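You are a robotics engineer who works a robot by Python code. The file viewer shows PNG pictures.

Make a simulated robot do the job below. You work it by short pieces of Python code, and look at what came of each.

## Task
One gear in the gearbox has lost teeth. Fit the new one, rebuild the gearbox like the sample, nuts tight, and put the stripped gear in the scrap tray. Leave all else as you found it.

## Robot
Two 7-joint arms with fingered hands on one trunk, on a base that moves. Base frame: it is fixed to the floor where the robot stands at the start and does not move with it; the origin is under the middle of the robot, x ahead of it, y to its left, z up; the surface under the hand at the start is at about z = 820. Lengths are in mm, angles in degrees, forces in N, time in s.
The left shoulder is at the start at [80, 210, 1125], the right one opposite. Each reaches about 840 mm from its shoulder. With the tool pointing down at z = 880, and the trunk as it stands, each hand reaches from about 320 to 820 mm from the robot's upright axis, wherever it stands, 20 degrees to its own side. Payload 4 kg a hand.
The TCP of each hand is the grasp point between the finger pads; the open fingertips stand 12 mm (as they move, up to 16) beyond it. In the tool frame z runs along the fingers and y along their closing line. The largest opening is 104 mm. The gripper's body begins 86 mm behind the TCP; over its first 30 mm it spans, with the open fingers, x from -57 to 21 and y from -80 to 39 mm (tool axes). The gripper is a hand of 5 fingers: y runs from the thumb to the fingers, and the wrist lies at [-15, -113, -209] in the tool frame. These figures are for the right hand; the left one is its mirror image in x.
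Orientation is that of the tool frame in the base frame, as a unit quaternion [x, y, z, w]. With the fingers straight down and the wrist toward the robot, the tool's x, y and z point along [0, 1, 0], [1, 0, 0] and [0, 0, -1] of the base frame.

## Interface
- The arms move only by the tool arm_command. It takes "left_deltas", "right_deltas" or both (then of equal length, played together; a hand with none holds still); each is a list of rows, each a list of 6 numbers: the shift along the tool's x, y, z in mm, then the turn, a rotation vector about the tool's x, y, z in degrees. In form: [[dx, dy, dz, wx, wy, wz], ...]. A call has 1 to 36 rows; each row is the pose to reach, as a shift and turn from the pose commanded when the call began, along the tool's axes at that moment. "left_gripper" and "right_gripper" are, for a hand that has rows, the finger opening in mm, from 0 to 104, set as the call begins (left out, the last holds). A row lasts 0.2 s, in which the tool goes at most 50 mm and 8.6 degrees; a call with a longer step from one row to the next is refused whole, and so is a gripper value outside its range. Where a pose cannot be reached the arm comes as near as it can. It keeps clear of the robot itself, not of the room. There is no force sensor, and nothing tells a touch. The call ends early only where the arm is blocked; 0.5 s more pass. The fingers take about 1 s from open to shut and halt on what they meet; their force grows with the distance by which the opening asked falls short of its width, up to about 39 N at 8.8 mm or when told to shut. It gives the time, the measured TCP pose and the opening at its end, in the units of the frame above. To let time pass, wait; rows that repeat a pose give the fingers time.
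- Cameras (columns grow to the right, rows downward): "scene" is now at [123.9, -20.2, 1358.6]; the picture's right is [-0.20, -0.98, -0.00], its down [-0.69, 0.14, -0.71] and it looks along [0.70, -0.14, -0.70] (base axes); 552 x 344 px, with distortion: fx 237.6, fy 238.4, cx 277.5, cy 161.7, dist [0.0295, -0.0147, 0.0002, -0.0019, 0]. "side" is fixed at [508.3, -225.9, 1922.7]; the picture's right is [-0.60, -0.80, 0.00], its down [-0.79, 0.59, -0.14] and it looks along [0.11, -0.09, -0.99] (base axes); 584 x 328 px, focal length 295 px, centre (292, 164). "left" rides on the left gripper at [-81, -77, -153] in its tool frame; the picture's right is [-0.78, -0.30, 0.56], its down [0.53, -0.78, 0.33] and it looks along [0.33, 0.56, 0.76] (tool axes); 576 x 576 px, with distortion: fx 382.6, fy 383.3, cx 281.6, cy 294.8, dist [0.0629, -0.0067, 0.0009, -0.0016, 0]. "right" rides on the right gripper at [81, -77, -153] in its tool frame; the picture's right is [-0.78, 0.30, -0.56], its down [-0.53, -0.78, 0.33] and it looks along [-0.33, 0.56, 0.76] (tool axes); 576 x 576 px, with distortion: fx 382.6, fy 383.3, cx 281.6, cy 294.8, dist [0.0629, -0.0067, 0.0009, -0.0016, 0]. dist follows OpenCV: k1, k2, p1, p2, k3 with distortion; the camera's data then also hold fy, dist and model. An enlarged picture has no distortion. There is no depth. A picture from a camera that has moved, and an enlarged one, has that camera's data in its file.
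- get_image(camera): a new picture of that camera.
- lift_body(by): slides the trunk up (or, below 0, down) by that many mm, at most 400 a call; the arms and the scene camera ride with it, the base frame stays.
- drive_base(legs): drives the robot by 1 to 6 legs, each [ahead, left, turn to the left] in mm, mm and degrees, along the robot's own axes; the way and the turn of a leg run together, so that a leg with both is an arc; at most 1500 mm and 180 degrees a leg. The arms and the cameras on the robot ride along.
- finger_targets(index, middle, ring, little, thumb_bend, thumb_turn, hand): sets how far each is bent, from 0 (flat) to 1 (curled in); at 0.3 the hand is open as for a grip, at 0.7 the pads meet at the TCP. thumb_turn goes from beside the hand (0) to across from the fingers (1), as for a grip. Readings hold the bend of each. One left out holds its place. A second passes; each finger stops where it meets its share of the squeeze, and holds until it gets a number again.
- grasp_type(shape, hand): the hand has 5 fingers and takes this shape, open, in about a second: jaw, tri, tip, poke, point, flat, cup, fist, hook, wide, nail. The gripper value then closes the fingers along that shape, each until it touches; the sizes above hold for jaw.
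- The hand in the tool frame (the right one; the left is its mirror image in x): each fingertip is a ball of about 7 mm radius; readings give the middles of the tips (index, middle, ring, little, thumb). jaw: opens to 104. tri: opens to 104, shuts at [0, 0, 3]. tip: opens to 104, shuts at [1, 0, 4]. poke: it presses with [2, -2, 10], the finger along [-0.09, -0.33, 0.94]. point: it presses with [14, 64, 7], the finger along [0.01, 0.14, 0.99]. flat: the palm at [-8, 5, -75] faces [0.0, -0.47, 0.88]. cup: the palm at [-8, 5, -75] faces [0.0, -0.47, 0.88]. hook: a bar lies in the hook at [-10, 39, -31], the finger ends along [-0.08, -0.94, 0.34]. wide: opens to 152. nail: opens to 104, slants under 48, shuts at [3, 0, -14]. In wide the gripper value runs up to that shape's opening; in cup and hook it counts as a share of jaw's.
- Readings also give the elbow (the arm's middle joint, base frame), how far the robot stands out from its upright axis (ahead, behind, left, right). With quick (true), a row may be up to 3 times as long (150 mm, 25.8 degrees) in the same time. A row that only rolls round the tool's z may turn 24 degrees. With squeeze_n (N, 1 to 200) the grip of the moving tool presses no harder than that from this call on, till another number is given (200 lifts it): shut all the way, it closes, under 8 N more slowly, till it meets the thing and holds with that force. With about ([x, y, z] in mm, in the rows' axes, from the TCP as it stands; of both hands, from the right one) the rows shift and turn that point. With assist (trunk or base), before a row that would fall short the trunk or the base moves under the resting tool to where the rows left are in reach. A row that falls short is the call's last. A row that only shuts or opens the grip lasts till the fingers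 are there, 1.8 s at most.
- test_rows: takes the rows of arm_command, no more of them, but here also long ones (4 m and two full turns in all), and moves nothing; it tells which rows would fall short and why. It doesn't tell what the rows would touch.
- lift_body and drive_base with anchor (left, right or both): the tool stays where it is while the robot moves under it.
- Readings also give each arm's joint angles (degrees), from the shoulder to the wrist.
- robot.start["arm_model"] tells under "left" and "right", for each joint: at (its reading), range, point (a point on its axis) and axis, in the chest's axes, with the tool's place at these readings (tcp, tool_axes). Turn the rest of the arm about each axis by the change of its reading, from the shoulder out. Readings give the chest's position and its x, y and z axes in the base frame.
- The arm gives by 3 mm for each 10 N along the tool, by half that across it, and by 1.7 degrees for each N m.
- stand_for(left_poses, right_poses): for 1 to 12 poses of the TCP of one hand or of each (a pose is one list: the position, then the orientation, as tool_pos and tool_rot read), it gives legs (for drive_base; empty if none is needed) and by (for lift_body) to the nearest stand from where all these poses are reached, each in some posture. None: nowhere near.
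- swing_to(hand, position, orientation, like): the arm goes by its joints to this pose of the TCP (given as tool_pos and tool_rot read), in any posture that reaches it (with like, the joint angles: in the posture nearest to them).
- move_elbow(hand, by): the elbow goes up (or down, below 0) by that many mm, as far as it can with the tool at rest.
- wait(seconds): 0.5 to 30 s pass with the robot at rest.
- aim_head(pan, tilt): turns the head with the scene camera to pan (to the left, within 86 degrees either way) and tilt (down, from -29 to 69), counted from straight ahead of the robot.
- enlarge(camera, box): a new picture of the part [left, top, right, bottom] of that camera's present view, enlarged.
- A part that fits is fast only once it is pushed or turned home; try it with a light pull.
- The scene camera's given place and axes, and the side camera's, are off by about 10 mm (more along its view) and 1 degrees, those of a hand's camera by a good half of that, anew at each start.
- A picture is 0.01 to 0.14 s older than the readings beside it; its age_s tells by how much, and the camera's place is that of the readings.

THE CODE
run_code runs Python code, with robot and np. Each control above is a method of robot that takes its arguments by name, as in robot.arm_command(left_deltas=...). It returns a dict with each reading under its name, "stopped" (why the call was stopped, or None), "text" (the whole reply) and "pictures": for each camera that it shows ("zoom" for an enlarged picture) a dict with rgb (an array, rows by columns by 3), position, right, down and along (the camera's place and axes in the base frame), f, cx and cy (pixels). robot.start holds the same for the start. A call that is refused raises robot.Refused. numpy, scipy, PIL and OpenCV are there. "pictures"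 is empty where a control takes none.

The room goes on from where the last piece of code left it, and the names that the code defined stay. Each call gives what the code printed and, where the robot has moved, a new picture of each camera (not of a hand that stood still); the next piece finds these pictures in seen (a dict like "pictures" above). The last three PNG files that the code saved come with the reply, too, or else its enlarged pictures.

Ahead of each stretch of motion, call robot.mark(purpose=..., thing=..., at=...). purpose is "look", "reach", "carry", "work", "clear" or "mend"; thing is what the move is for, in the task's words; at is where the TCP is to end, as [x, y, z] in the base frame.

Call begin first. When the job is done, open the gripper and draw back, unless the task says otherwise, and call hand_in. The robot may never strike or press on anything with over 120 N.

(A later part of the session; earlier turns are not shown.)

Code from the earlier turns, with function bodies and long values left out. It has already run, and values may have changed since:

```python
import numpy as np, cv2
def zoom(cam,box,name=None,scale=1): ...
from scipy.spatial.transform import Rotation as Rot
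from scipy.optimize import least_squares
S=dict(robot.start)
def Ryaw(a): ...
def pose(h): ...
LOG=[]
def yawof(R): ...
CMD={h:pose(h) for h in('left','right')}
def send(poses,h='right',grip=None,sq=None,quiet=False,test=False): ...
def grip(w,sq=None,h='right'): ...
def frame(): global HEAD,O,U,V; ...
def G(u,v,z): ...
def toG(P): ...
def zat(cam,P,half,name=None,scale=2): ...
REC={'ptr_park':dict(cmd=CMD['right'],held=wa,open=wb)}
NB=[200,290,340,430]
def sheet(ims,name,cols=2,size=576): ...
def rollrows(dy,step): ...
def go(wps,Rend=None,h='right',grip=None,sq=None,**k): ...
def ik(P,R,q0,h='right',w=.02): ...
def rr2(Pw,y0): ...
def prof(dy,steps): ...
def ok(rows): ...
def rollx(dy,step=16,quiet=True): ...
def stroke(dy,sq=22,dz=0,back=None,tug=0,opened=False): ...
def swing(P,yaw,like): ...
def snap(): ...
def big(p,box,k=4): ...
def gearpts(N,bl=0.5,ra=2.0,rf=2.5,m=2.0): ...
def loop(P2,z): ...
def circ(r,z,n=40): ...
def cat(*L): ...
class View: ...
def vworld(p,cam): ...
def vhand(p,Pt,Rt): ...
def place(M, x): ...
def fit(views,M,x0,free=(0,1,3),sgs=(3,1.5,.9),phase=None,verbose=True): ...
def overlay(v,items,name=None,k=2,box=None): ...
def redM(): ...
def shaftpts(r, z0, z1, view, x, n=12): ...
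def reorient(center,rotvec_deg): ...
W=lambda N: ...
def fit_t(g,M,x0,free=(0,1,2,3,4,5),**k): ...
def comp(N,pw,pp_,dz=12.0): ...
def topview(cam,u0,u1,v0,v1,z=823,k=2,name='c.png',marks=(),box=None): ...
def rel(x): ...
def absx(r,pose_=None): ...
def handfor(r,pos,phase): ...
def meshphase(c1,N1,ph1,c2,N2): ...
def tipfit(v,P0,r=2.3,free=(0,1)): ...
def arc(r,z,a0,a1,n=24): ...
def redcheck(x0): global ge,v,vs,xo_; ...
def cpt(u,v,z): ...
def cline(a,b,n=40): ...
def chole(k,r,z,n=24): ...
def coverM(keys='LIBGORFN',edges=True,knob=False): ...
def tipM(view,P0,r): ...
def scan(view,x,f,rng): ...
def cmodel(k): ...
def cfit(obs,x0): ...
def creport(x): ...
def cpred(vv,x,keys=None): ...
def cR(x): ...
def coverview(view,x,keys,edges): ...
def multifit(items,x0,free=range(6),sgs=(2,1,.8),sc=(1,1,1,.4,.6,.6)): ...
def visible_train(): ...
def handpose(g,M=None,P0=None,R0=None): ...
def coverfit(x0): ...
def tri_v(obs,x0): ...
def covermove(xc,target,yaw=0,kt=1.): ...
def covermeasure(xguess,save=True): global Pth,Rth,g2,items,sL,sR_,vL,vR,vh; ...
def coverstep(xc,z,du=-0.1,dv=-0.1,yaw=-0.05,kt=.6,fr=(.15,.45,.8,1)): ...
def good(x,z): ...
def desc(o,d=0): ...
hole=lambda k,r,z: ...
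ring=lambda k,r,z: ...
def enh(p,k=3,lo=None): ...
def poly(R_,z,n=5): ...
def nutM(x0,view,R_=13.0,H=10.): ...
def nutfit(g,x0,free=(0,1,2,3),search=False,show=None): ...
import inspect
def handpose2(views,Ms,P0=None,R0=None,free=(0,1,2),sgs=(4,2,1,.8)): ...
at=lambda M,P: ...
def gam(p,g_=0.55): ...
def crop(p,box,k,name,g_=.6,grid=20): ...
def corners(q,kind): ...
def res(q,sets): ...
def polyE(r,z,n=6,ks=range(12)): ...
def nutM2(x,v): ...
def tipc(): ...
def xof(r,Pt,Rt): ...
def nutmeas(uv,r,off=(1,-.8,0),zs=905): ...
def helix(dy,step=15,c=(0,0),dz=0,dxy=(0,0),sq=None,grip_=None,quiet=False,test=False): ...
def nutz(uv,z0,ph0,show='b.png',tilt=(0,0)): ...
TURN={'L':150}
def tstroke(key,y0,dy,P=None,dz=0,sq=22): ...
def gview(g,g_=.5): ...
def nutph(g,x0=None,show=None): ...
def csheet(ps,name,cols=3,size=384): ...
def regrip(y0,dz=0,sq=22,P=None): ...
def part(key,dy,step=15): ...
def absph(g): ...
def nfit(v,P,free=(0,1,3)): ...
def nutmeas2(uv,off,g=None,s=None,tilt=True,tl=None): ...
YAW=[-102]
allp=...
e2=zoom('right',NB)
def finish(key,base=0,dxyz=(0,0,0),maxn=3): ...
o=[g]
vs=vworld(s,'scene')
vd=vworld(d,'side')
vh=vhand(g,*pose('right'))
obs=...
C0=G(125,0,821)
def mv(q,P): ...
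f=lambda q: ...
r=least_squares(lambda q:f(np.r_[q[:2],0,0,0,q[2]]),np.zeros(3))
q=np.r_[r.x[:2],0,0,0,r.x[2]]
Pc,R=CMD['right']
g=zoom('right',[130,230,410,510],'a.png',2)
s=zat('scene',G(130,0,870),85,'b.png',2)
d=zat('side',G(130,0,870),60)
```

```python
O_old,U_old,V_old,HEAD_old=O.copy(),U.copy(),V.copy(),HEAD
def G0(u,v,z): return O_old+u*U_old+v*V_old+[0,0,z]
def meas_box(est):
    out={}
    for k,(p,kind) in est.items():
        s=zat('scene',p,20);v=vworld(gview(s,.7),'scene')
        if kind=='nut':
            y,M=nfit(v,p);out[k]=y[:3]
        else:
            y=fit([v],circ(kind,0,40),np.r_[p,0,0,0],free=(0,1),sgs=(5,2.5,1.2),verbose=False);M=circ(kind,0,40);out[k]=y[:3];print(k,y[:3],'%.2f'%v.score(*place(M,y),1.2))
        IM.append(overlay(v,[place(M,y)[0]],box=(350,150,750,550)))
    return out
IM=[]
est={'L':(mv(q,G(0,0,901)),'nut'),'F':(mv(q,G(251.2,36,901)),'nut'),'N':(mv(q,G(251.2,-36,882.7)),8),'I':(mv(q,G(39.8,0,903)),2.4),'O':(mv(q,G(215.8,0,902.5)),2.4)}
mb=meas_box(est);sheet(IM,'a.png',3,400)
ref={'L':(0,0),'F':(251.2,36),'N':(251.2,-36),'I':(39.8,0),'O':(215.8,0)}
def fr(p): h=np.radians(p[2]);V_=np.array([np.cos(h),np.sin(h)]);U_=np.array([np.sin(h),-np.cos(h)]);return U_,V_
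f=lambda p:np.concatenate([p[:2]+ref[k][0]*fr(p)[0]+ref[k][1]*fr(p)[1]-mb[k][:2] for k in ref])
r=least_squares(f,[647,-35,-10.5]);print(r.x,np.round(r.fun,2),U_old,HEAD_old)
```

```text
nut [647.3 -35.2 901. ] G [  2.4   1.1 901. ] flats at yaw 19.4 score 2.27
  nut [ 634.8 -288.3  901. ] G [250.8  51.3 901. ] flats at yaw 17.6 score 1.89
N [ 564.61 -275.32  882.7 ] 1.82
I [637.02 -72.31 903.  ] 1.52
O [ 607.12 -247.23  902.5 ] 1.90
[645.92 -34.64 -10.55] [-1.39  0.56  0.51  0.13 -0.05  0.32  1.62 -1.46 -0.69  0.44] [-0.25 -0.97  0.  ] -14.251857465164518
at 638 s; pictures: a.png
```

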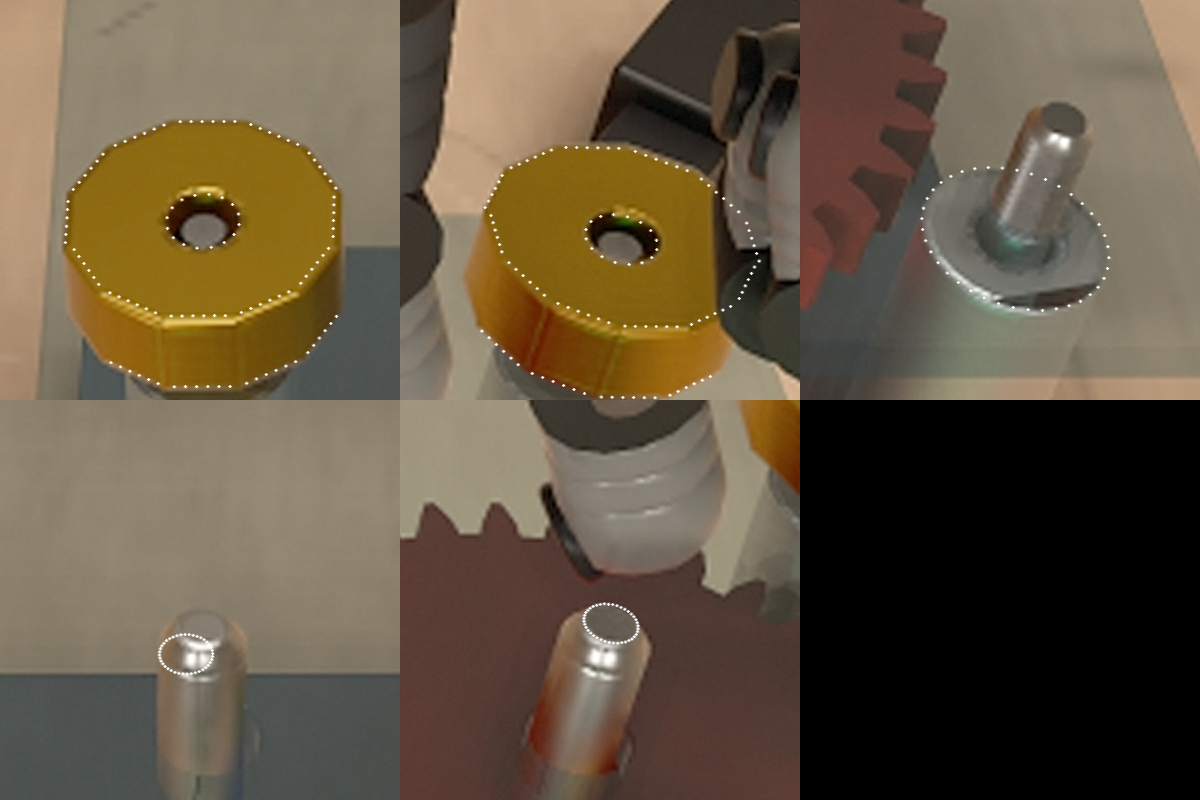

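```python
ref.pop('I');r=least_squares(f,[647,-35,-10.5]);print(r.x,np.round(r.fun,2))
O=np.r_[r.x[:2],0];HEAD=r.x[2];U=np.r_[fr(r.x)[0],0];V=np.r_[fr(r.x)[1],0];print(G(251.2,36,0),G(251.2,-36,0),G(39.8,0,0),G(215.8,0,0))
def tipdepth(g,x0=None,nm=None):
    R0=Ryaw(0);v=vhand(gview(g),np.zeros(3),R0);t,ph,_=nutph(g,x0=x0);x=np.r_[R0@np.array(t),ph+15,0,0]
    M=nutM2(x,v);x=fit([v],M,x,free=(0,1,2,3),sgs=(1,.8),verbose=False)
    h=fit([v],circ(3.25,-.5,30),x,free=(0,1),sgs=(1,.7),verbose=False)
    zs=np.arange(-5,0,.05);sc=[v.score(*place(circ(1.85,z,30),x),.7) for z in zs];z=zs[np.argmax(sc)]
    a=v.proj(x[None,:3])[0];b=(int(a[0]*6)-200,int(a[1]*6)-200,int(a[0]*6)+200,int(a[1]*6)+200)
    im=overlay(v,[place(circ(1.85,z,20),x)[0],place(circ(3.25,-.5,20),x)[0]],k=6,box=b);print('tip below top %.2f'%-z,'score %.2f'%max(sc),t,ph);return im
gF=zoom('right',[170,270,310,410])
ims=[tipdepth(REC['nutL0']),tipdepth(gF,x0=[0,17,0]),tipdepth(o[0]),tipdepth(o[1]),tipdepth(e2),tipdepth(allp[0])]
sheet(ims,'a.png',3,400)
for i,l in enumerate(LOG[:110]):
    if 'right_fingertips' in l and (24<i<29 or 64<i<72): print(i,l['time_s'],l['right_tool_pos'],'%.1f'%yawof(Rot.from_quat(l['right_tool_rot']).as_matrix()),[l['right_fingertips'][k] for k in(0,1,4)])
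```

```text
[647.31 -35.19 -10.87] [ 0.    0.01  0.48 -0.35 -0.    0.23 -0.49  0.11]
[ 635.32 -288.67    0.  ] [ 564.61 -275.1     0.  ] [639.81 -74.27   0.  ] [ 606.63 -247.12    0.  ]
tip below top 1.90 score 1.70 [-0.7, 2.5, 2.0] 0.8
tip below top 2.05 score 2.10 [19.6, -0.5, -1.5] 4.7
tip below top 1.85 score 1.44 [2.2, 0.3, -1.9] 4.7
tip below top 1.85 score 1.47 [3.1, 0.6, -1.7] 6.5
tip below top 2.40 score 1.56 [0.7, -1.8, -3.8] 1.4
tip below top 4.70 score 1.74 [1.5, -1.1, -3.4] -1.8
25 49.5 [648.6, -32.5, 901.4] -89.7 [[10.0, 15.9, 2.9], [-9.4, 16.3, 3.8], [0.0, -15.9, 3.5]]
26 51.7 [646.4, -32.4, 902.0] -0.1 [[8.4, 15.3, 3.3], [-9.0, 14.9, 2.6], [0.8, -15.3, 2.9]]
27 53.6 [646.9, -34.4, 902.7] 105.1 [[8.3, 15.8, 3.0], [-7.9, 15.8, 3.9], [1.2, -15.6, 3.4]]
28 55.1 [649.0, -33.0, 901.4] 165.0 [[9.0, 16.2, 2.5], [-9.6, 14.6, 4.0], [0.1, -15.1, 1.6]]
65 142.9 [619.4, -284.6, 974.8] -13.9 [[8.4, 25.5, 4.6], [-8.9, 25.0, 2.8], [-0.7, -26.0, 2.0]]
66 147.0 [620.0, -283.8, 902.5] -149.8 [[7.4, 23.0, 4.6], [-8.6, 22.9, 4.0], [0.0, -23.6, 2.3]]
67 147.5 [621.7, -285.4, 900.6] -149.8 [[7.4, 23.0, 4.6], [-8.6, 22.9, 4.0], [0.0, -23.6, 2.3]]
68 149.0 [621.2, -285.6, 900.3] -149.8 [[7.8, 15.1, 3.9], [-9.2, 15.7, 3.7], [-0.4, -16.5, 2.7]]
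69 153.7 [621.4, -285.5, 902.8] 146.9 [[7.8, 15.1, 3.9], [-9.9, 13.1, 2.7], [0.0, -16.3, 2.3]]
70 155.2 [620.8, -286.2, 904.0] 147.0 [[7.8, 23.4, 4.6], [-8.5, 23.1, 3.2], [-0.5, -24.4, 3.4]]
71 156.9 [620.5, -286.0, 904.0] 77.0 [[7.8, 23.4, 4.6], [-9.6, 23.0, 3.6], [-0.5, -24.4, 3.4]]
at 638 s; pictures: a.png
```

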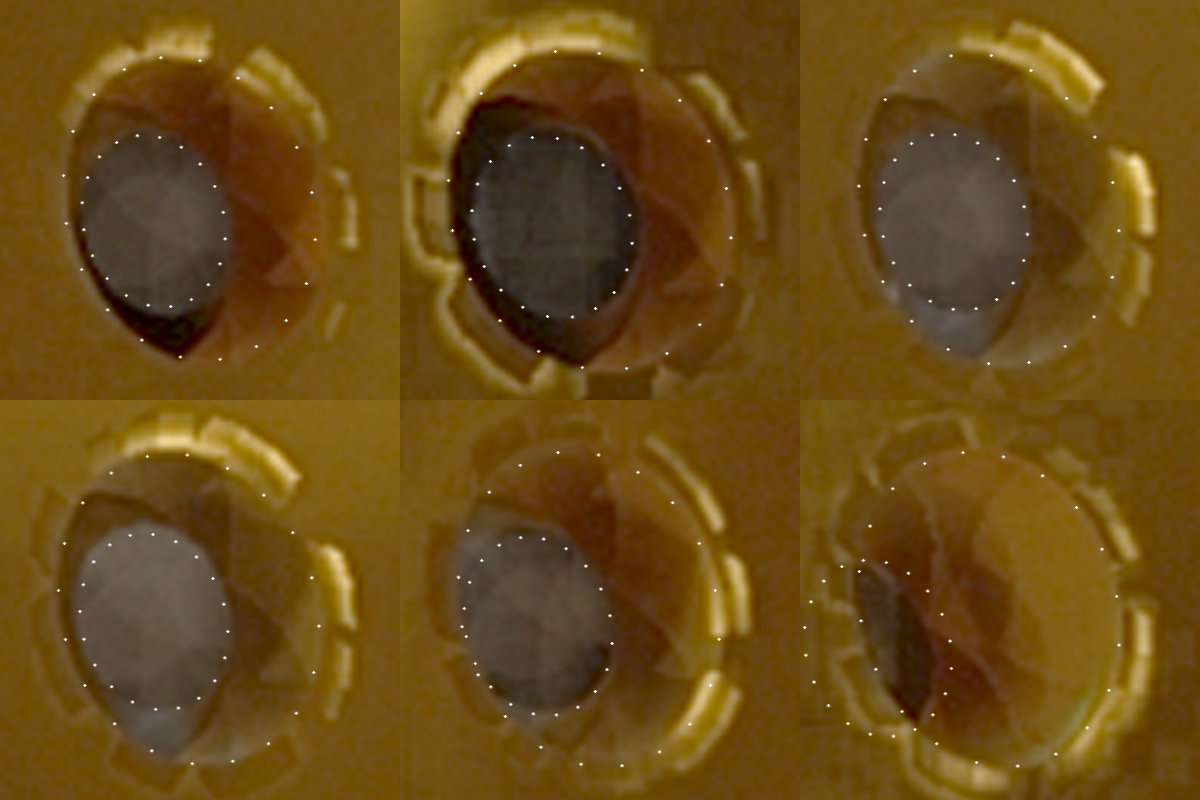

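```python
Pc,R=CMD['right'];T=np.array([633.5,-287.6,904.8])
send([(Pc+(T-Pc)*.35,R),(Pc+(T-Pc)*.8,R),(T,R)],grip=34,quiet=True)
YAW[0]=yawof(R);rollx(-42-YAW[0],20);YAW[0]=-42
e=zoom('right',NB);print('open',absph(e),pose('right')[0]-CMD['right'][0]);csheet([e],'b.png',1,500)
```

```text
open (np.float64(17.7), ([0.4, 1.5, -2.7], -0.2, 2.51)) [ 1.3 -0.2 -3.7]
at 640 s; pictures: scene, right, side, b.png
```

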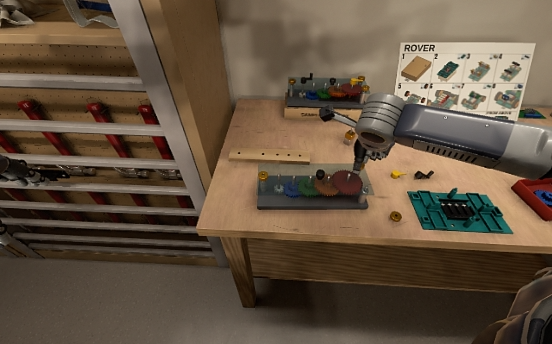

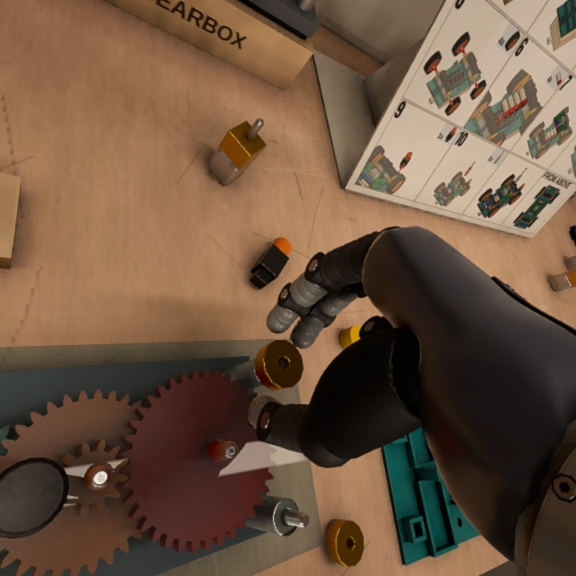

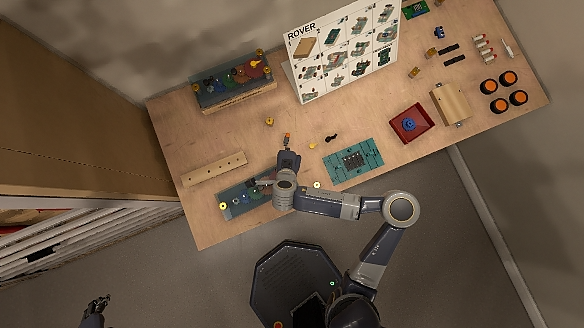

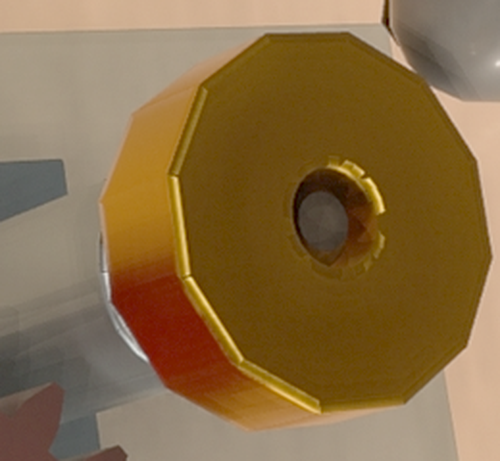

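```python
robot.mark(purpose='work',thing='far right nut',at=[float(a) for a in CMD['right'][0]])
send([CMD['right']],grip=0,sq=27,quiet=True);f_=zoom('right',NB);a=absph(f_)[0];print('grip',absph(f_),[S['right_fingertips'][i] for i in(0,1,4)]);o=[f_]
for k in range(2):
    g,r=part('F',-20,10);b=absph(g)[0];print('abs',b);o.append(g)
    if abs(r[0][0])>2.2: break
csheet(o,'b.png',3,384)
```

```text
grip (np.float64(17.4), ([1.8, 1.3, -2.3], -0.4, 1.83)) [[10.7, 14.0, 4.1], [-9.3, 14.9, 4.5], [1.1, -14.6, 3.2]]
t=643.0 stop: None P [ 638.  -287.2  899.7] yaw -61.4 err [ 4.5  0.4 -5.1] [0.56 0.14 0.6 ] w 13.3
  total 1620 ([-1.6, 2.0, -2.3], -11.5, 2.01) [[9.7, 12.7, 4.2], [-11.9, 16.0, 4.6], [-5.3, -13.9, 1.9]]
abs 17.1
t=644.0 stop: None P [ 639.6 -288.5  898.8] yaw -80.9 err [ 6.1 -0.9 -6. ] [0.45 0.15 1.06] w 12.3
  total 1640 ([-2.3, 2.5, -1.5], -4.2, 1.96) [[9.3, 11.4, 3.7], [-11.9, 16.0, 4.6], [-5.9, -13.2, 1.7]]
abs 4.9
at 644 s; pictures: scene, right, side, b.png
```

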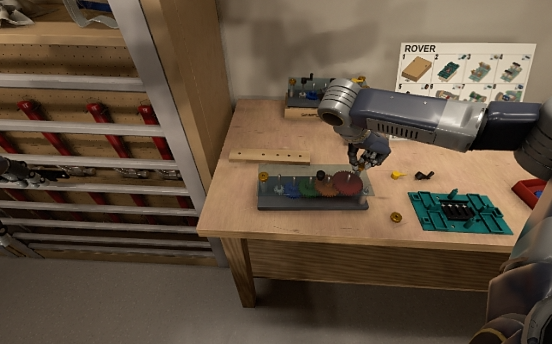

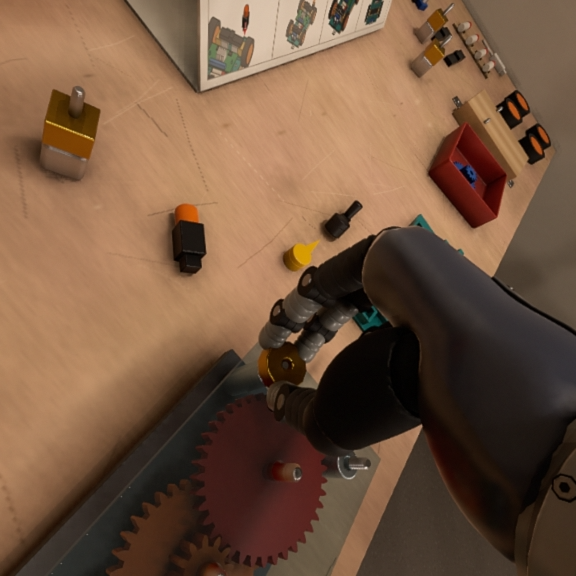

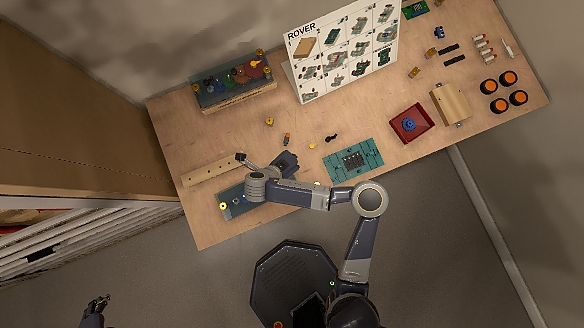

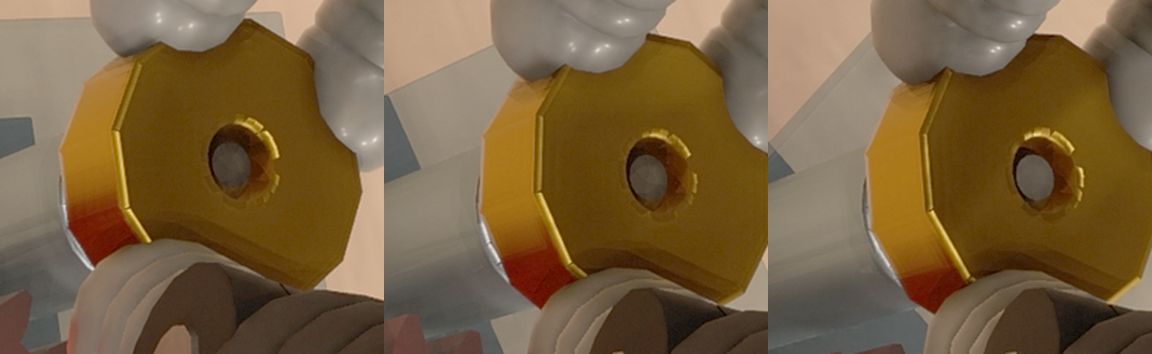

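```python
P=CMD['right'][0]
robot.mark(purpose='clear',thing='far right nut',at=[float(a) for a in P+[0,0,20]])
send([CMD['right']],grip=36,sq=18,quiet=True);e=zoom('right',NB);print('open',absph(e));REC['F_final']=e;tipdepth(e)
T=np.array([509.3,-344.2,837.8])
robot.mark(purpose='reach',thing='near right nut',at=[float(a) for a in T])
go([P+[0,0,35],[T[0],T[1],935],T],7,rs=(.1,.7),vmax=32,rnd=20)
print(S['right_joint angles'],S['right_elbow'])
g=zoom('right',NB);print(nutph(g,x0=[1,0,0],show='a.png'));s=zat('scene',G(290,0,860),50,'b.png',2)
```

```text
open (np.float64(6.9), ([2.4, 2.4, -1.6], -1.4, 2.56))
tip below top 1.85 score 2.24 [2.4, 2.4, -1.6] -1.4
t=649.4 stop: None P [ 511.  -344.5  834. ] yaw 6.8 err [ 1.7 -0.3 -3.8] [ 0.94  0.54 -0.19] w 37.1
[102.4, 79.5, -99.1, 114.5, 72.7, -49.7, 8.3] [113.0, -462.2, 1058.6]
([0.0, 0.5, -1.9], 0.4, 2.34)
at 649 s; pictures: scene, right, side, a.png, b.png
```

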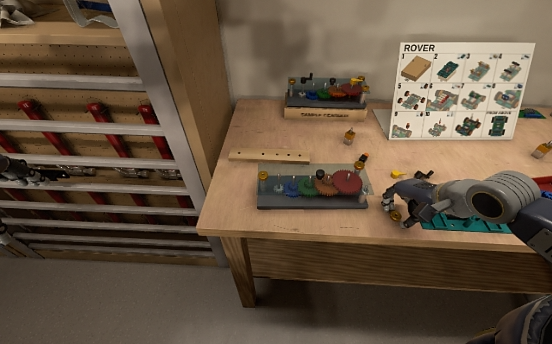

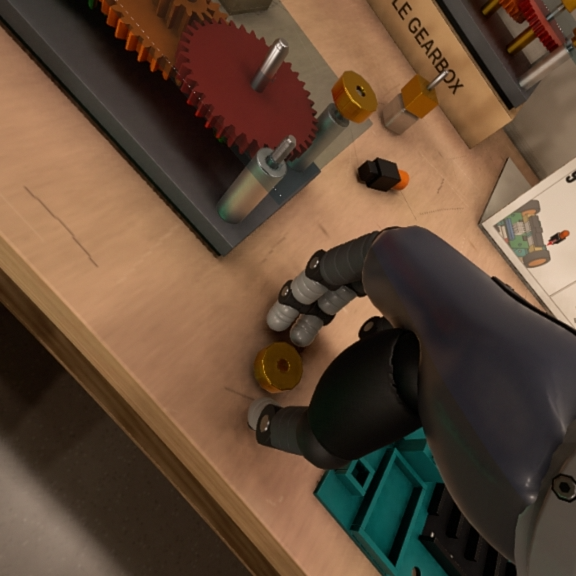

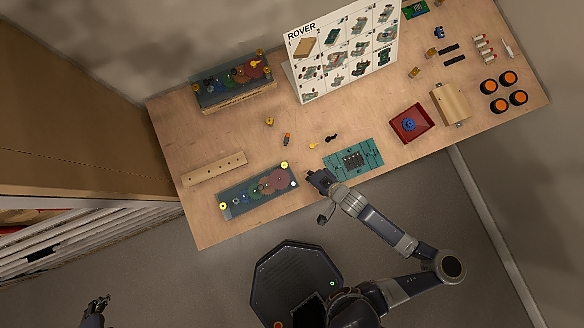

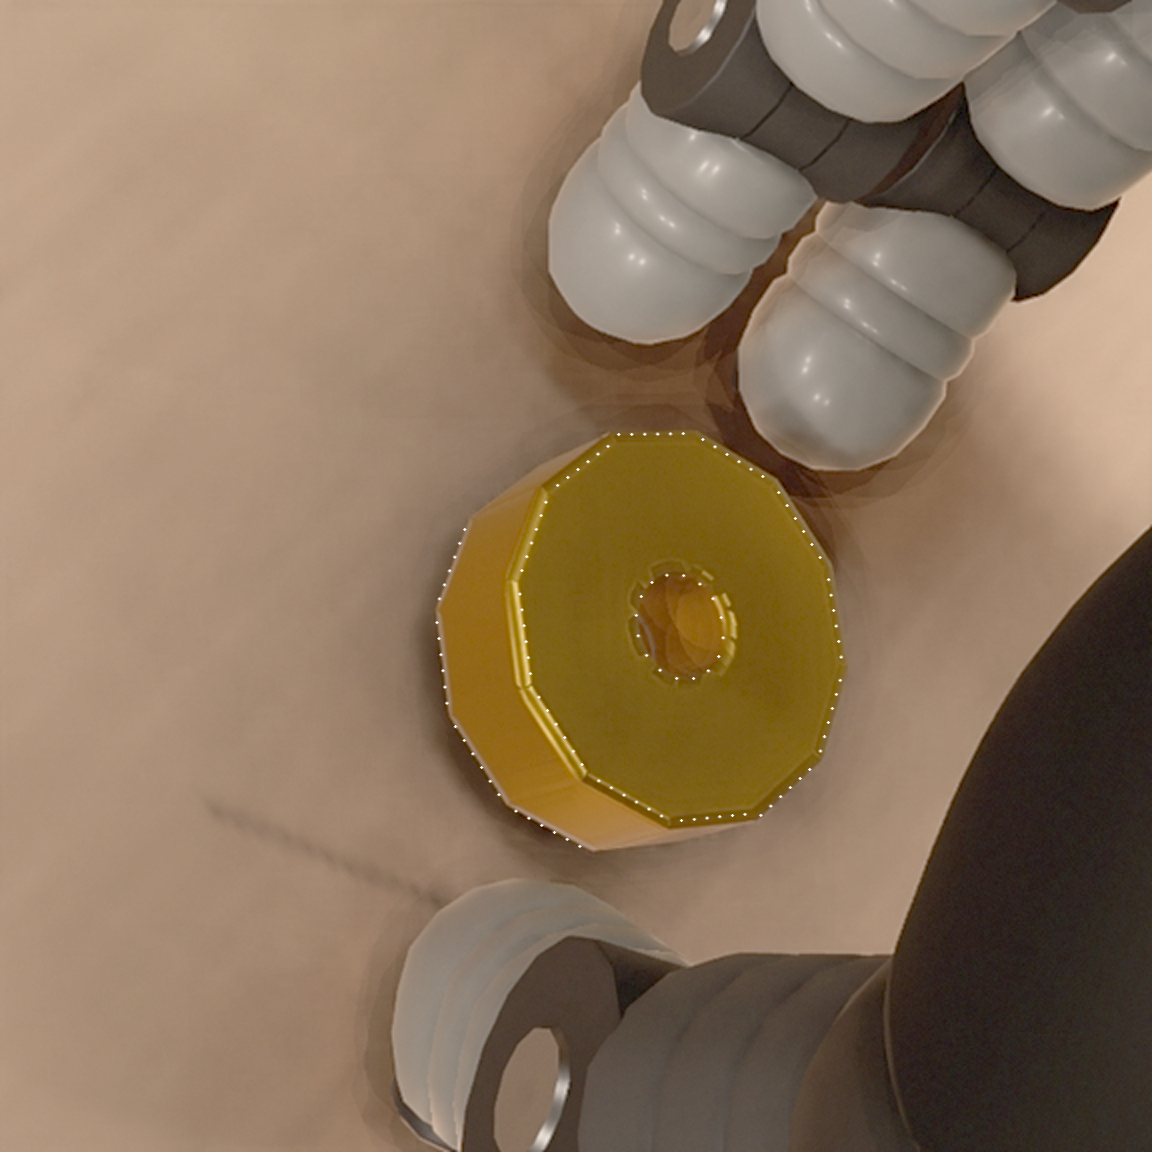

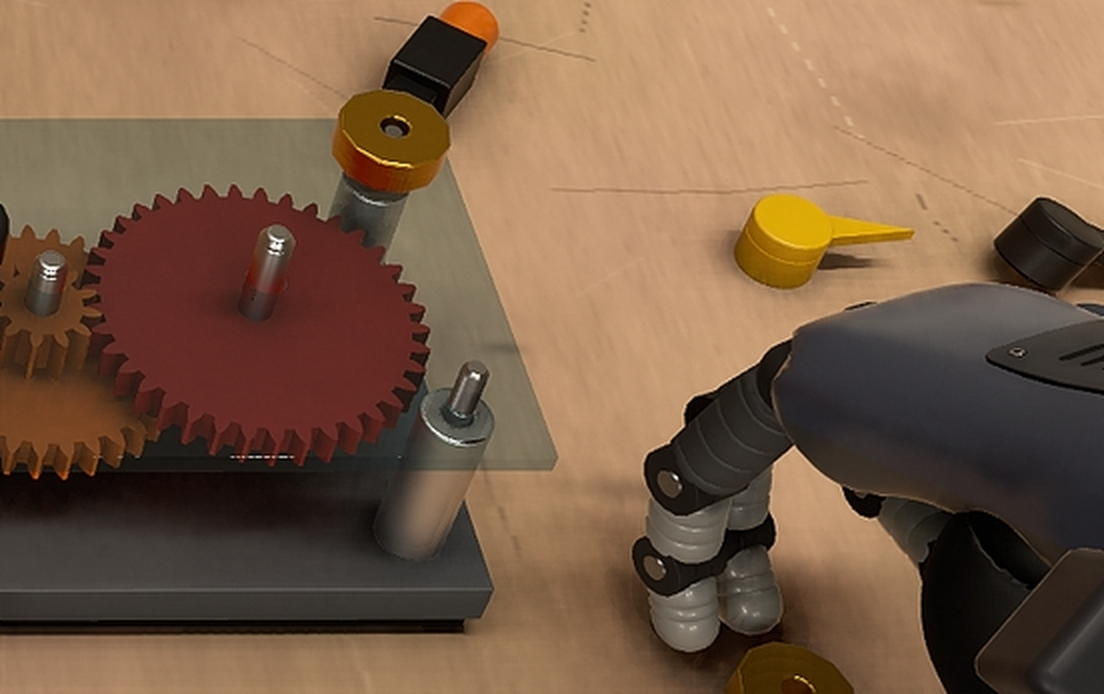

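```python
IM=[];mb=meas_box({'F':(G(251.2,36,901),'nut'),'N':(G(251.2,-36,882.7),8),'L':(G(0,0,901),'nut')});print({k:toG(v) for k,v in mb.items()})
grip(0,18);f_=zoom('right',NB);print(nutph(f_,x0=[1,0,2]),tipc())
SN=G(251.2,-36,0)
T=SN-Ryaw(67)@np.r_[0,1,0]+[-1.4,1,919.5]
robot.mark(purpose='carry',thing='near right nut',at=[float(a) for a in T])
P=CMD['right'][0]
go([P+[0,0,90],[T[0],T[1],929],T],67,rs=(.15,.9),vmax=30,rnd=20)
print(S['right_joint angles'],S['right_elbow'],tipc())
y,ob=nutmeas2((251.2,-36),(1.4,-1,pose('right')[0][2]-CMD['right'][0][2]))
```

```text
nut [ 634.9 -288.7  901. ] G [251.3  35.6 901. ] flats at yaw 6.8 score 2.21
N [ 564.64 -275.37  882.7 ] 1.79
  nut [647.3 -35.2 901. ] G [  0.  -0. 901.] flats at yaw 17.8 score 2.27
{'F': array([251.27,  35.59, 901.  ]), 'N': array([251.46, -35.91, 882.7 ]), 'L': array([  0.04,  -0.02, 901.  ])}
t=650.7 stop: None P [ 511.  -344.4  834.2] yaw 6.8 err [ 1.7 -0.2 -3.6] [ 1.02  0.63 -0.19] w 18.3
 tips [9.5, 12.0, 4.1] [-7.6, 14.5, 3.2] [0.5, -19.3, 2.7]
([-2.5, -0.5, 0.3], 5.0, 1.77) (array([-1.26, -1.85]), np.float64(17.537642835880266))
t=653.2 stop: None P [ 564.3 -275.6  916.8] yaw 67.0 err [ 1.48 -0.58 -2.7 ] [0.61 0.69 0.04] w 16.4
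[75.8, 84.2, -81.0, 89.6, 114.8, -77.2, -55.1] [249.3, -472.9, 1077.2] (array([-3.13, -0.98]), np.float64(17.328412628821262))
hand vs CMD [ 1.3  -0.68 -2.7 ] [0. 0. 0.] score 1.96
 hand only [  1.66   2.29 916.76]
 joint [  1.67   1.66 917.31] [90.11  0.    0.  ] score 3.42
 joint+tilt [  1.84   1.85 917.15] [89.99  1.43  1.14] score 3.37
 bottom offset (base) [  1.22  -1.84 904.16] tool [-2.4 -0.7 -0.4]
at 653 s; pictures: scene, right, side, a.png
```

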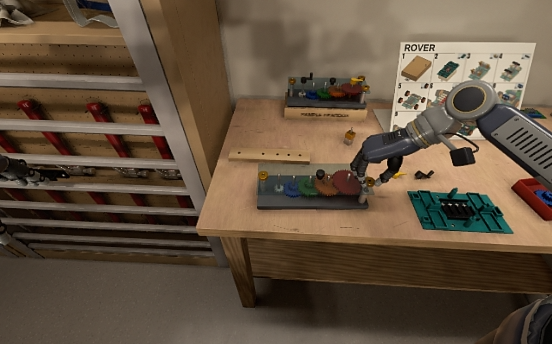

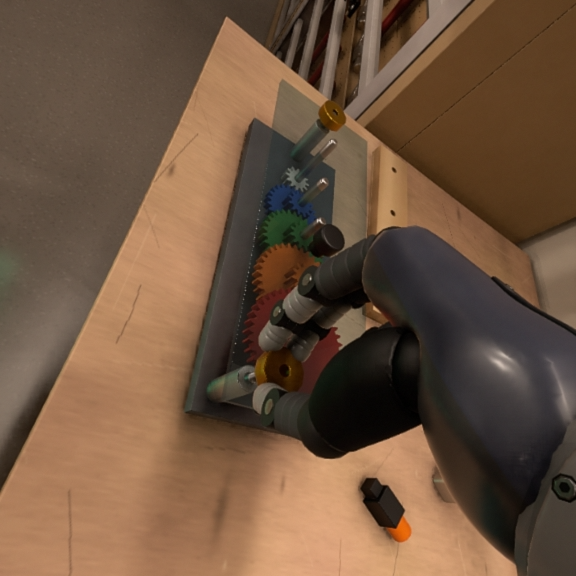

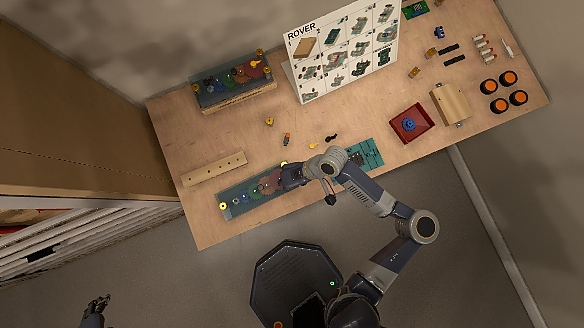

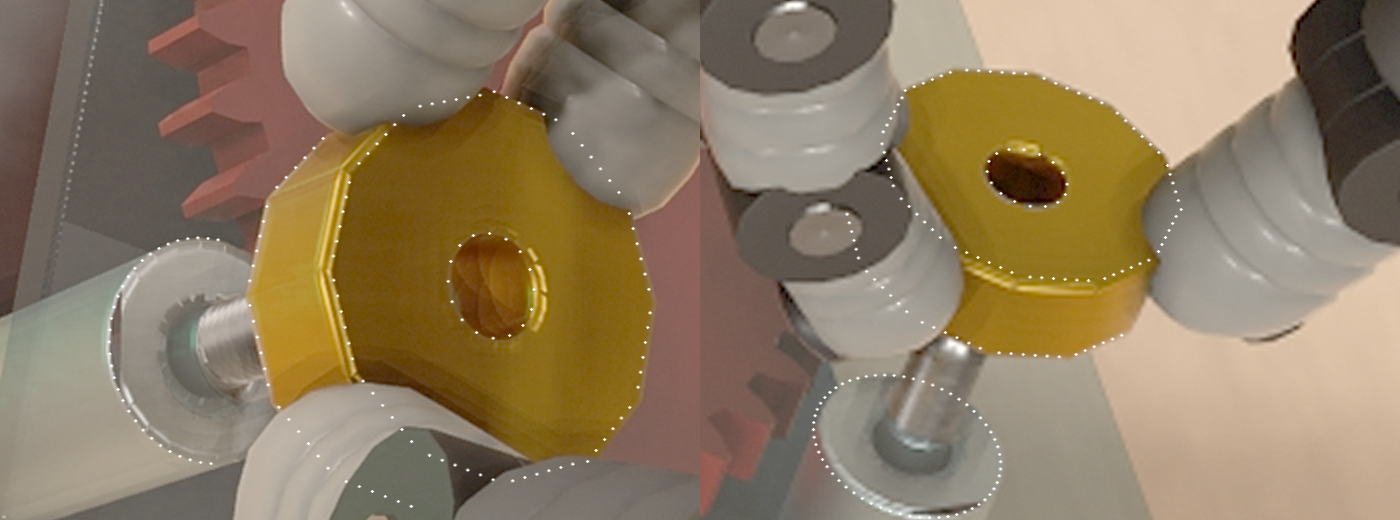

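```python
P0,R=CMD['right'];d=np.array([-1.3,1.8,0])
robot.mark(purpose='carry',thing='near right nut',at=[float(a) for a in P0+d+[0,0,-13]])
send([(P0+d*.8+[0,0,-1.8],R),(P0+d+[0,0,-3.6],R)])
y,ob=nutmeas2((251.2,-36),(1.3,-.7,-2.7),tl=(-2.4,-.7,-.4))
```

```text
t=653.8 stop: None P [ 564.  -274.6  913.1] yaw 66.9 err [ 2.48 -1.38 -2.8 ] [ 0.7   0.56 -0.07] w 16.4
hand vs CMD [ 1.08 -0.95 -2.7 ] [0. 0. 0.] score 2.06
 hand only [  0.67   0.05 913.56]
 joint [  0.45   0.39 913.21] [94.82  0.    0.  ] score 3.39
 joint+tilt [  0.51   0.34 913.28] [94.21  1.35  0.44] score 3.28
 bottom offset (base) [  0.14  -0.26 900.28] tool [-2.7 -0.5 -0.1]
at 654 s; pictures: scene, right, side, a.png
```

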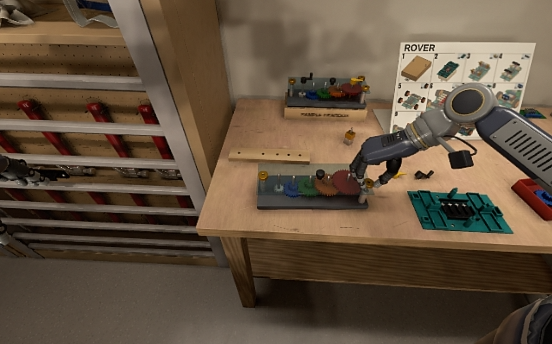

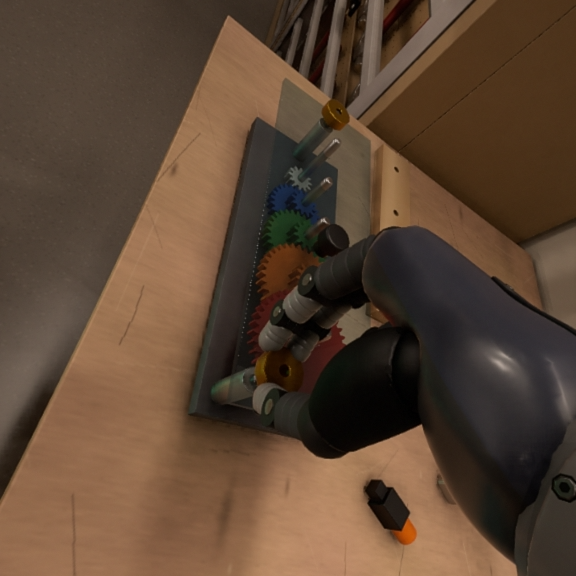

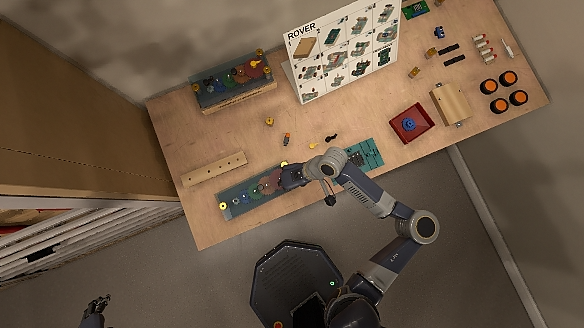

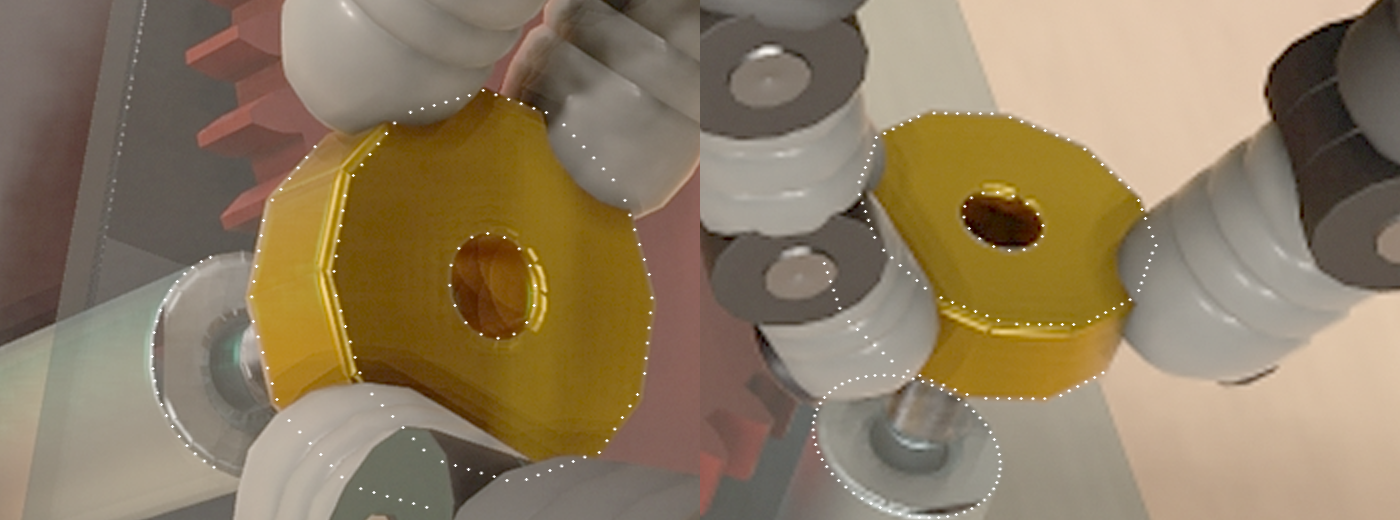

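```python
P0,R=CMD['right'];d=np.array([-.1,.1,0])
send([(P0+d+[0,0,-3],R),(P0+d+[0,0,-6],R),(P0+d+[0,0,-8.7],R)])
y=nutz((251.2,-36),905,92);g=zoom('right',NB);print(nutph(g,x0=[0,-2,1]),tipc(),CMD['right'][0])
if y[2]<906.2:
    for dy in(-180,-165,-150,-120):
        if 'fall short' not in helix(dy,15,c=(-2.5,-.6),dz=-2,test=True): break
    robot.mark(purpose='work',thing='near right nut',at=[float(a) for a in CMD['right'][0]+[0,0,-5]])
    helix(dy,15,c=(-2.5,-.6),dz=-2.0);YAW=[67+dy];TURN['N']=-dy
    print(dy,CMD['right'][0],tipc(),S['right_joint angles'],S['right_elbow'])
    g=zoom('right',NB);print(nutph(g,x0=[0,-2,1],show='a.png'));y=nutz((251.2,-36),904.5,92,show='c.png')
```

```text
t=654.8 stop: None P [ 563.2 -273.8  904.7] yaw 66.9 err [ 1.78 -0.68 -2.5 ] [ 0.59  0.58 -0.07] w 16.6
 scene: nut top z 905.27 phase 0.8 score 1.83
([-1.8, -1.2, -2.0], 7.6, 1.7) (array([-1.91, -1.36]), np.float64(16.764388346717432)) [ 561.42 -273.12  907.2 ]
t=657.8 stop: None P [ 569.4 -279.3  903.9] yaw -113.2 err [ 3.85 -3.12 -1.3 ] [ 0.18  0.31 -0.18] w 16.3
-180 [ 565.55 -276.18  905.2 ] (array([-2.86, -0.37]), np.float64(16.714019708206365)) [41.2, 103.1, -103.3, 88.6, 89.5, -111.6, 156.2] [399.2, -387.4, 1182.6]
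([-3.8, 1.0, 1.1], 10.7, 1.67)
 scene: nut top z 904.63 phase 1.6 score 1.99
at 658 s; pictures: scene, right, side, b.png, a.png, c.png
```

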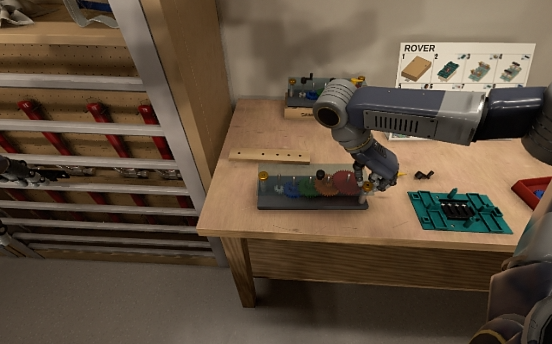

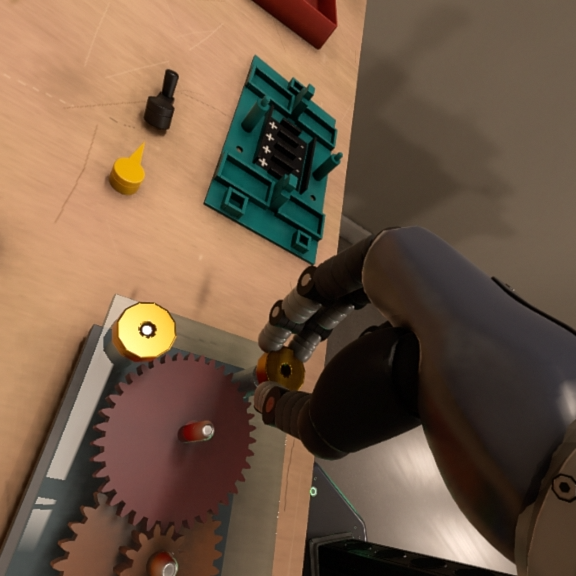

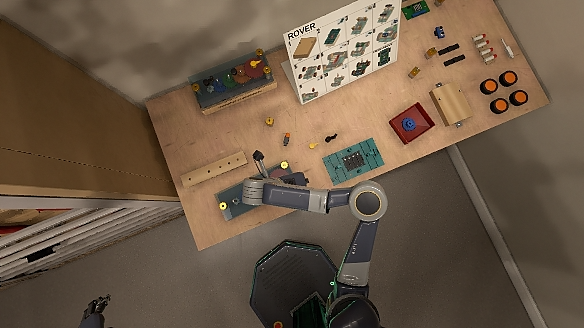

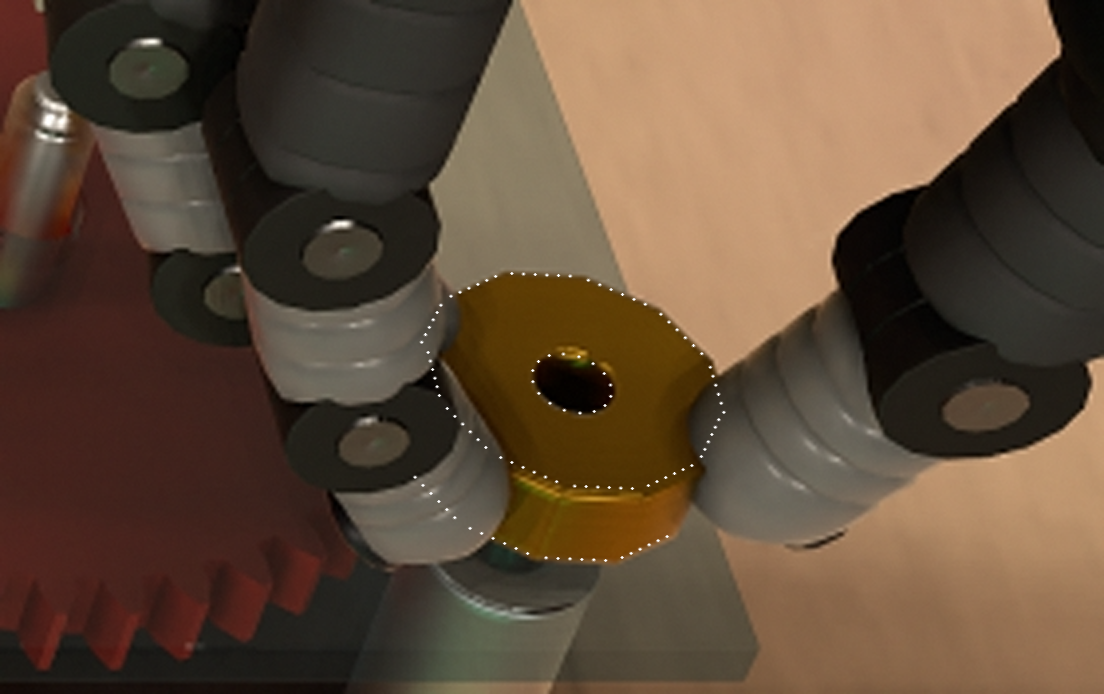

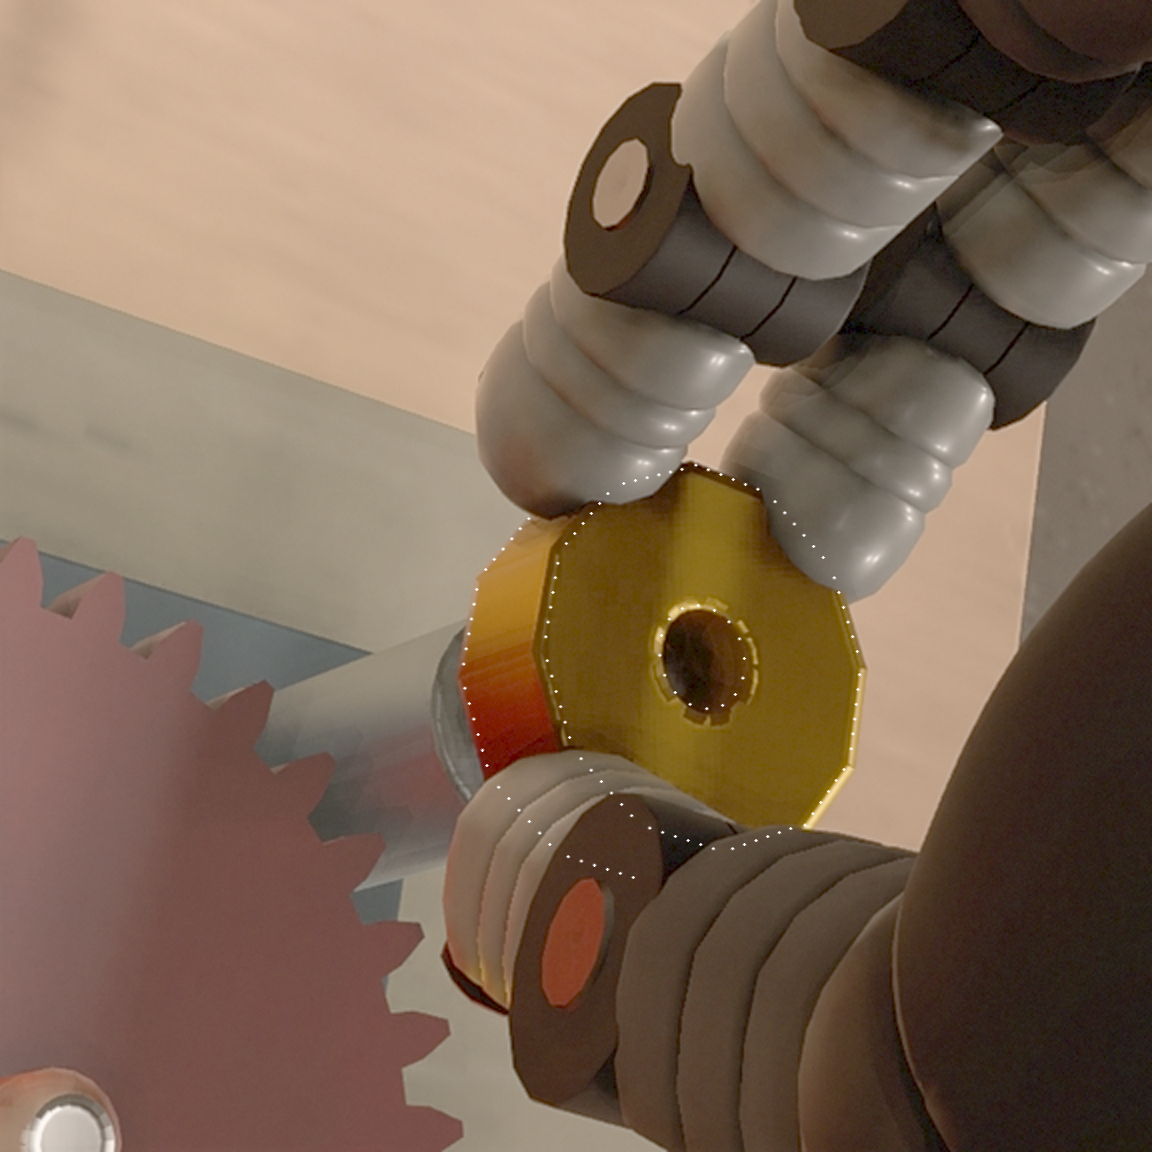

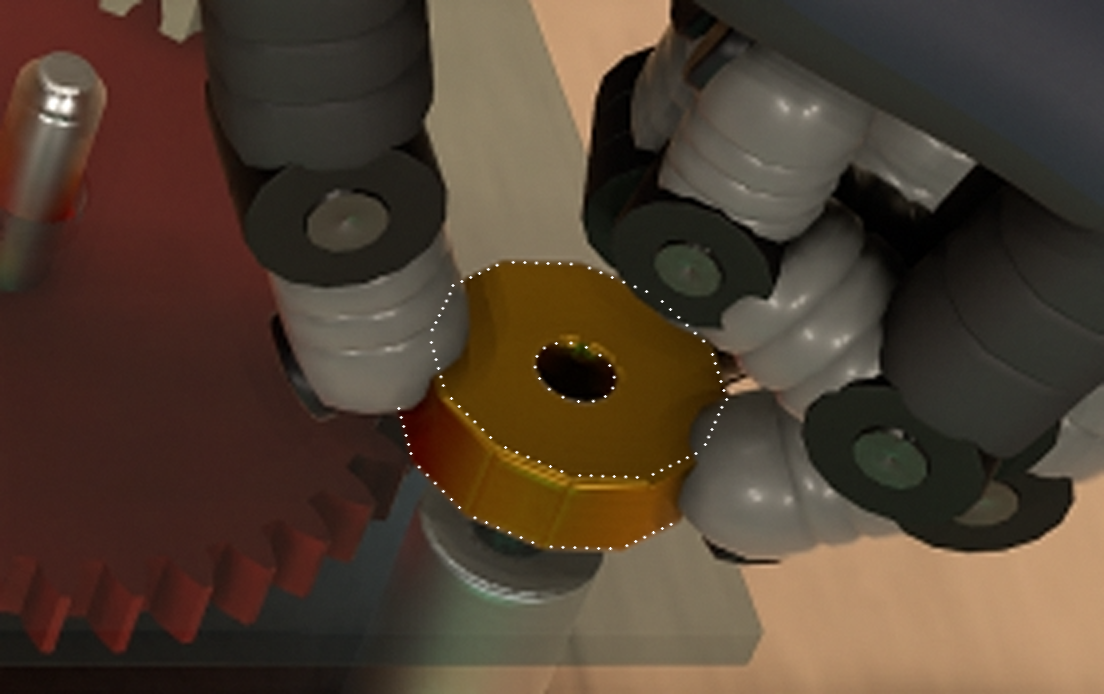

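```python
allp=[]
Pc,R=CMD['right']
o=tstroke('N',137,-240,P=[563.0,-274.0,906.4],sq=17);allp+=o
csheet(allp,'b.png');y=nutz((251.2,-36),904,92,show=None)
```

```text
t=667.3 stop: None P [ 565.1 -276.5  902. ] yaw -103.1 err [ 2.1 -2.5 -4.4] [ 0.6   0.16 -0.1 ] w 13.4
  total 420 open ([1.3, -1.0, -1.7], -1.0, 2.44) grip ([1.0, -0.9, -2.2], -2.1, 2.12) end ([1.7, 1.0, -1.5], -3.5, 1.8) tips [ 1.6 -0.1] [396.9, -394.3, 1186.1]
 scene: nut top z 904.00 phase 0.1 score 1.87
at 667 s; pictures: scene, right, side, b.png
```

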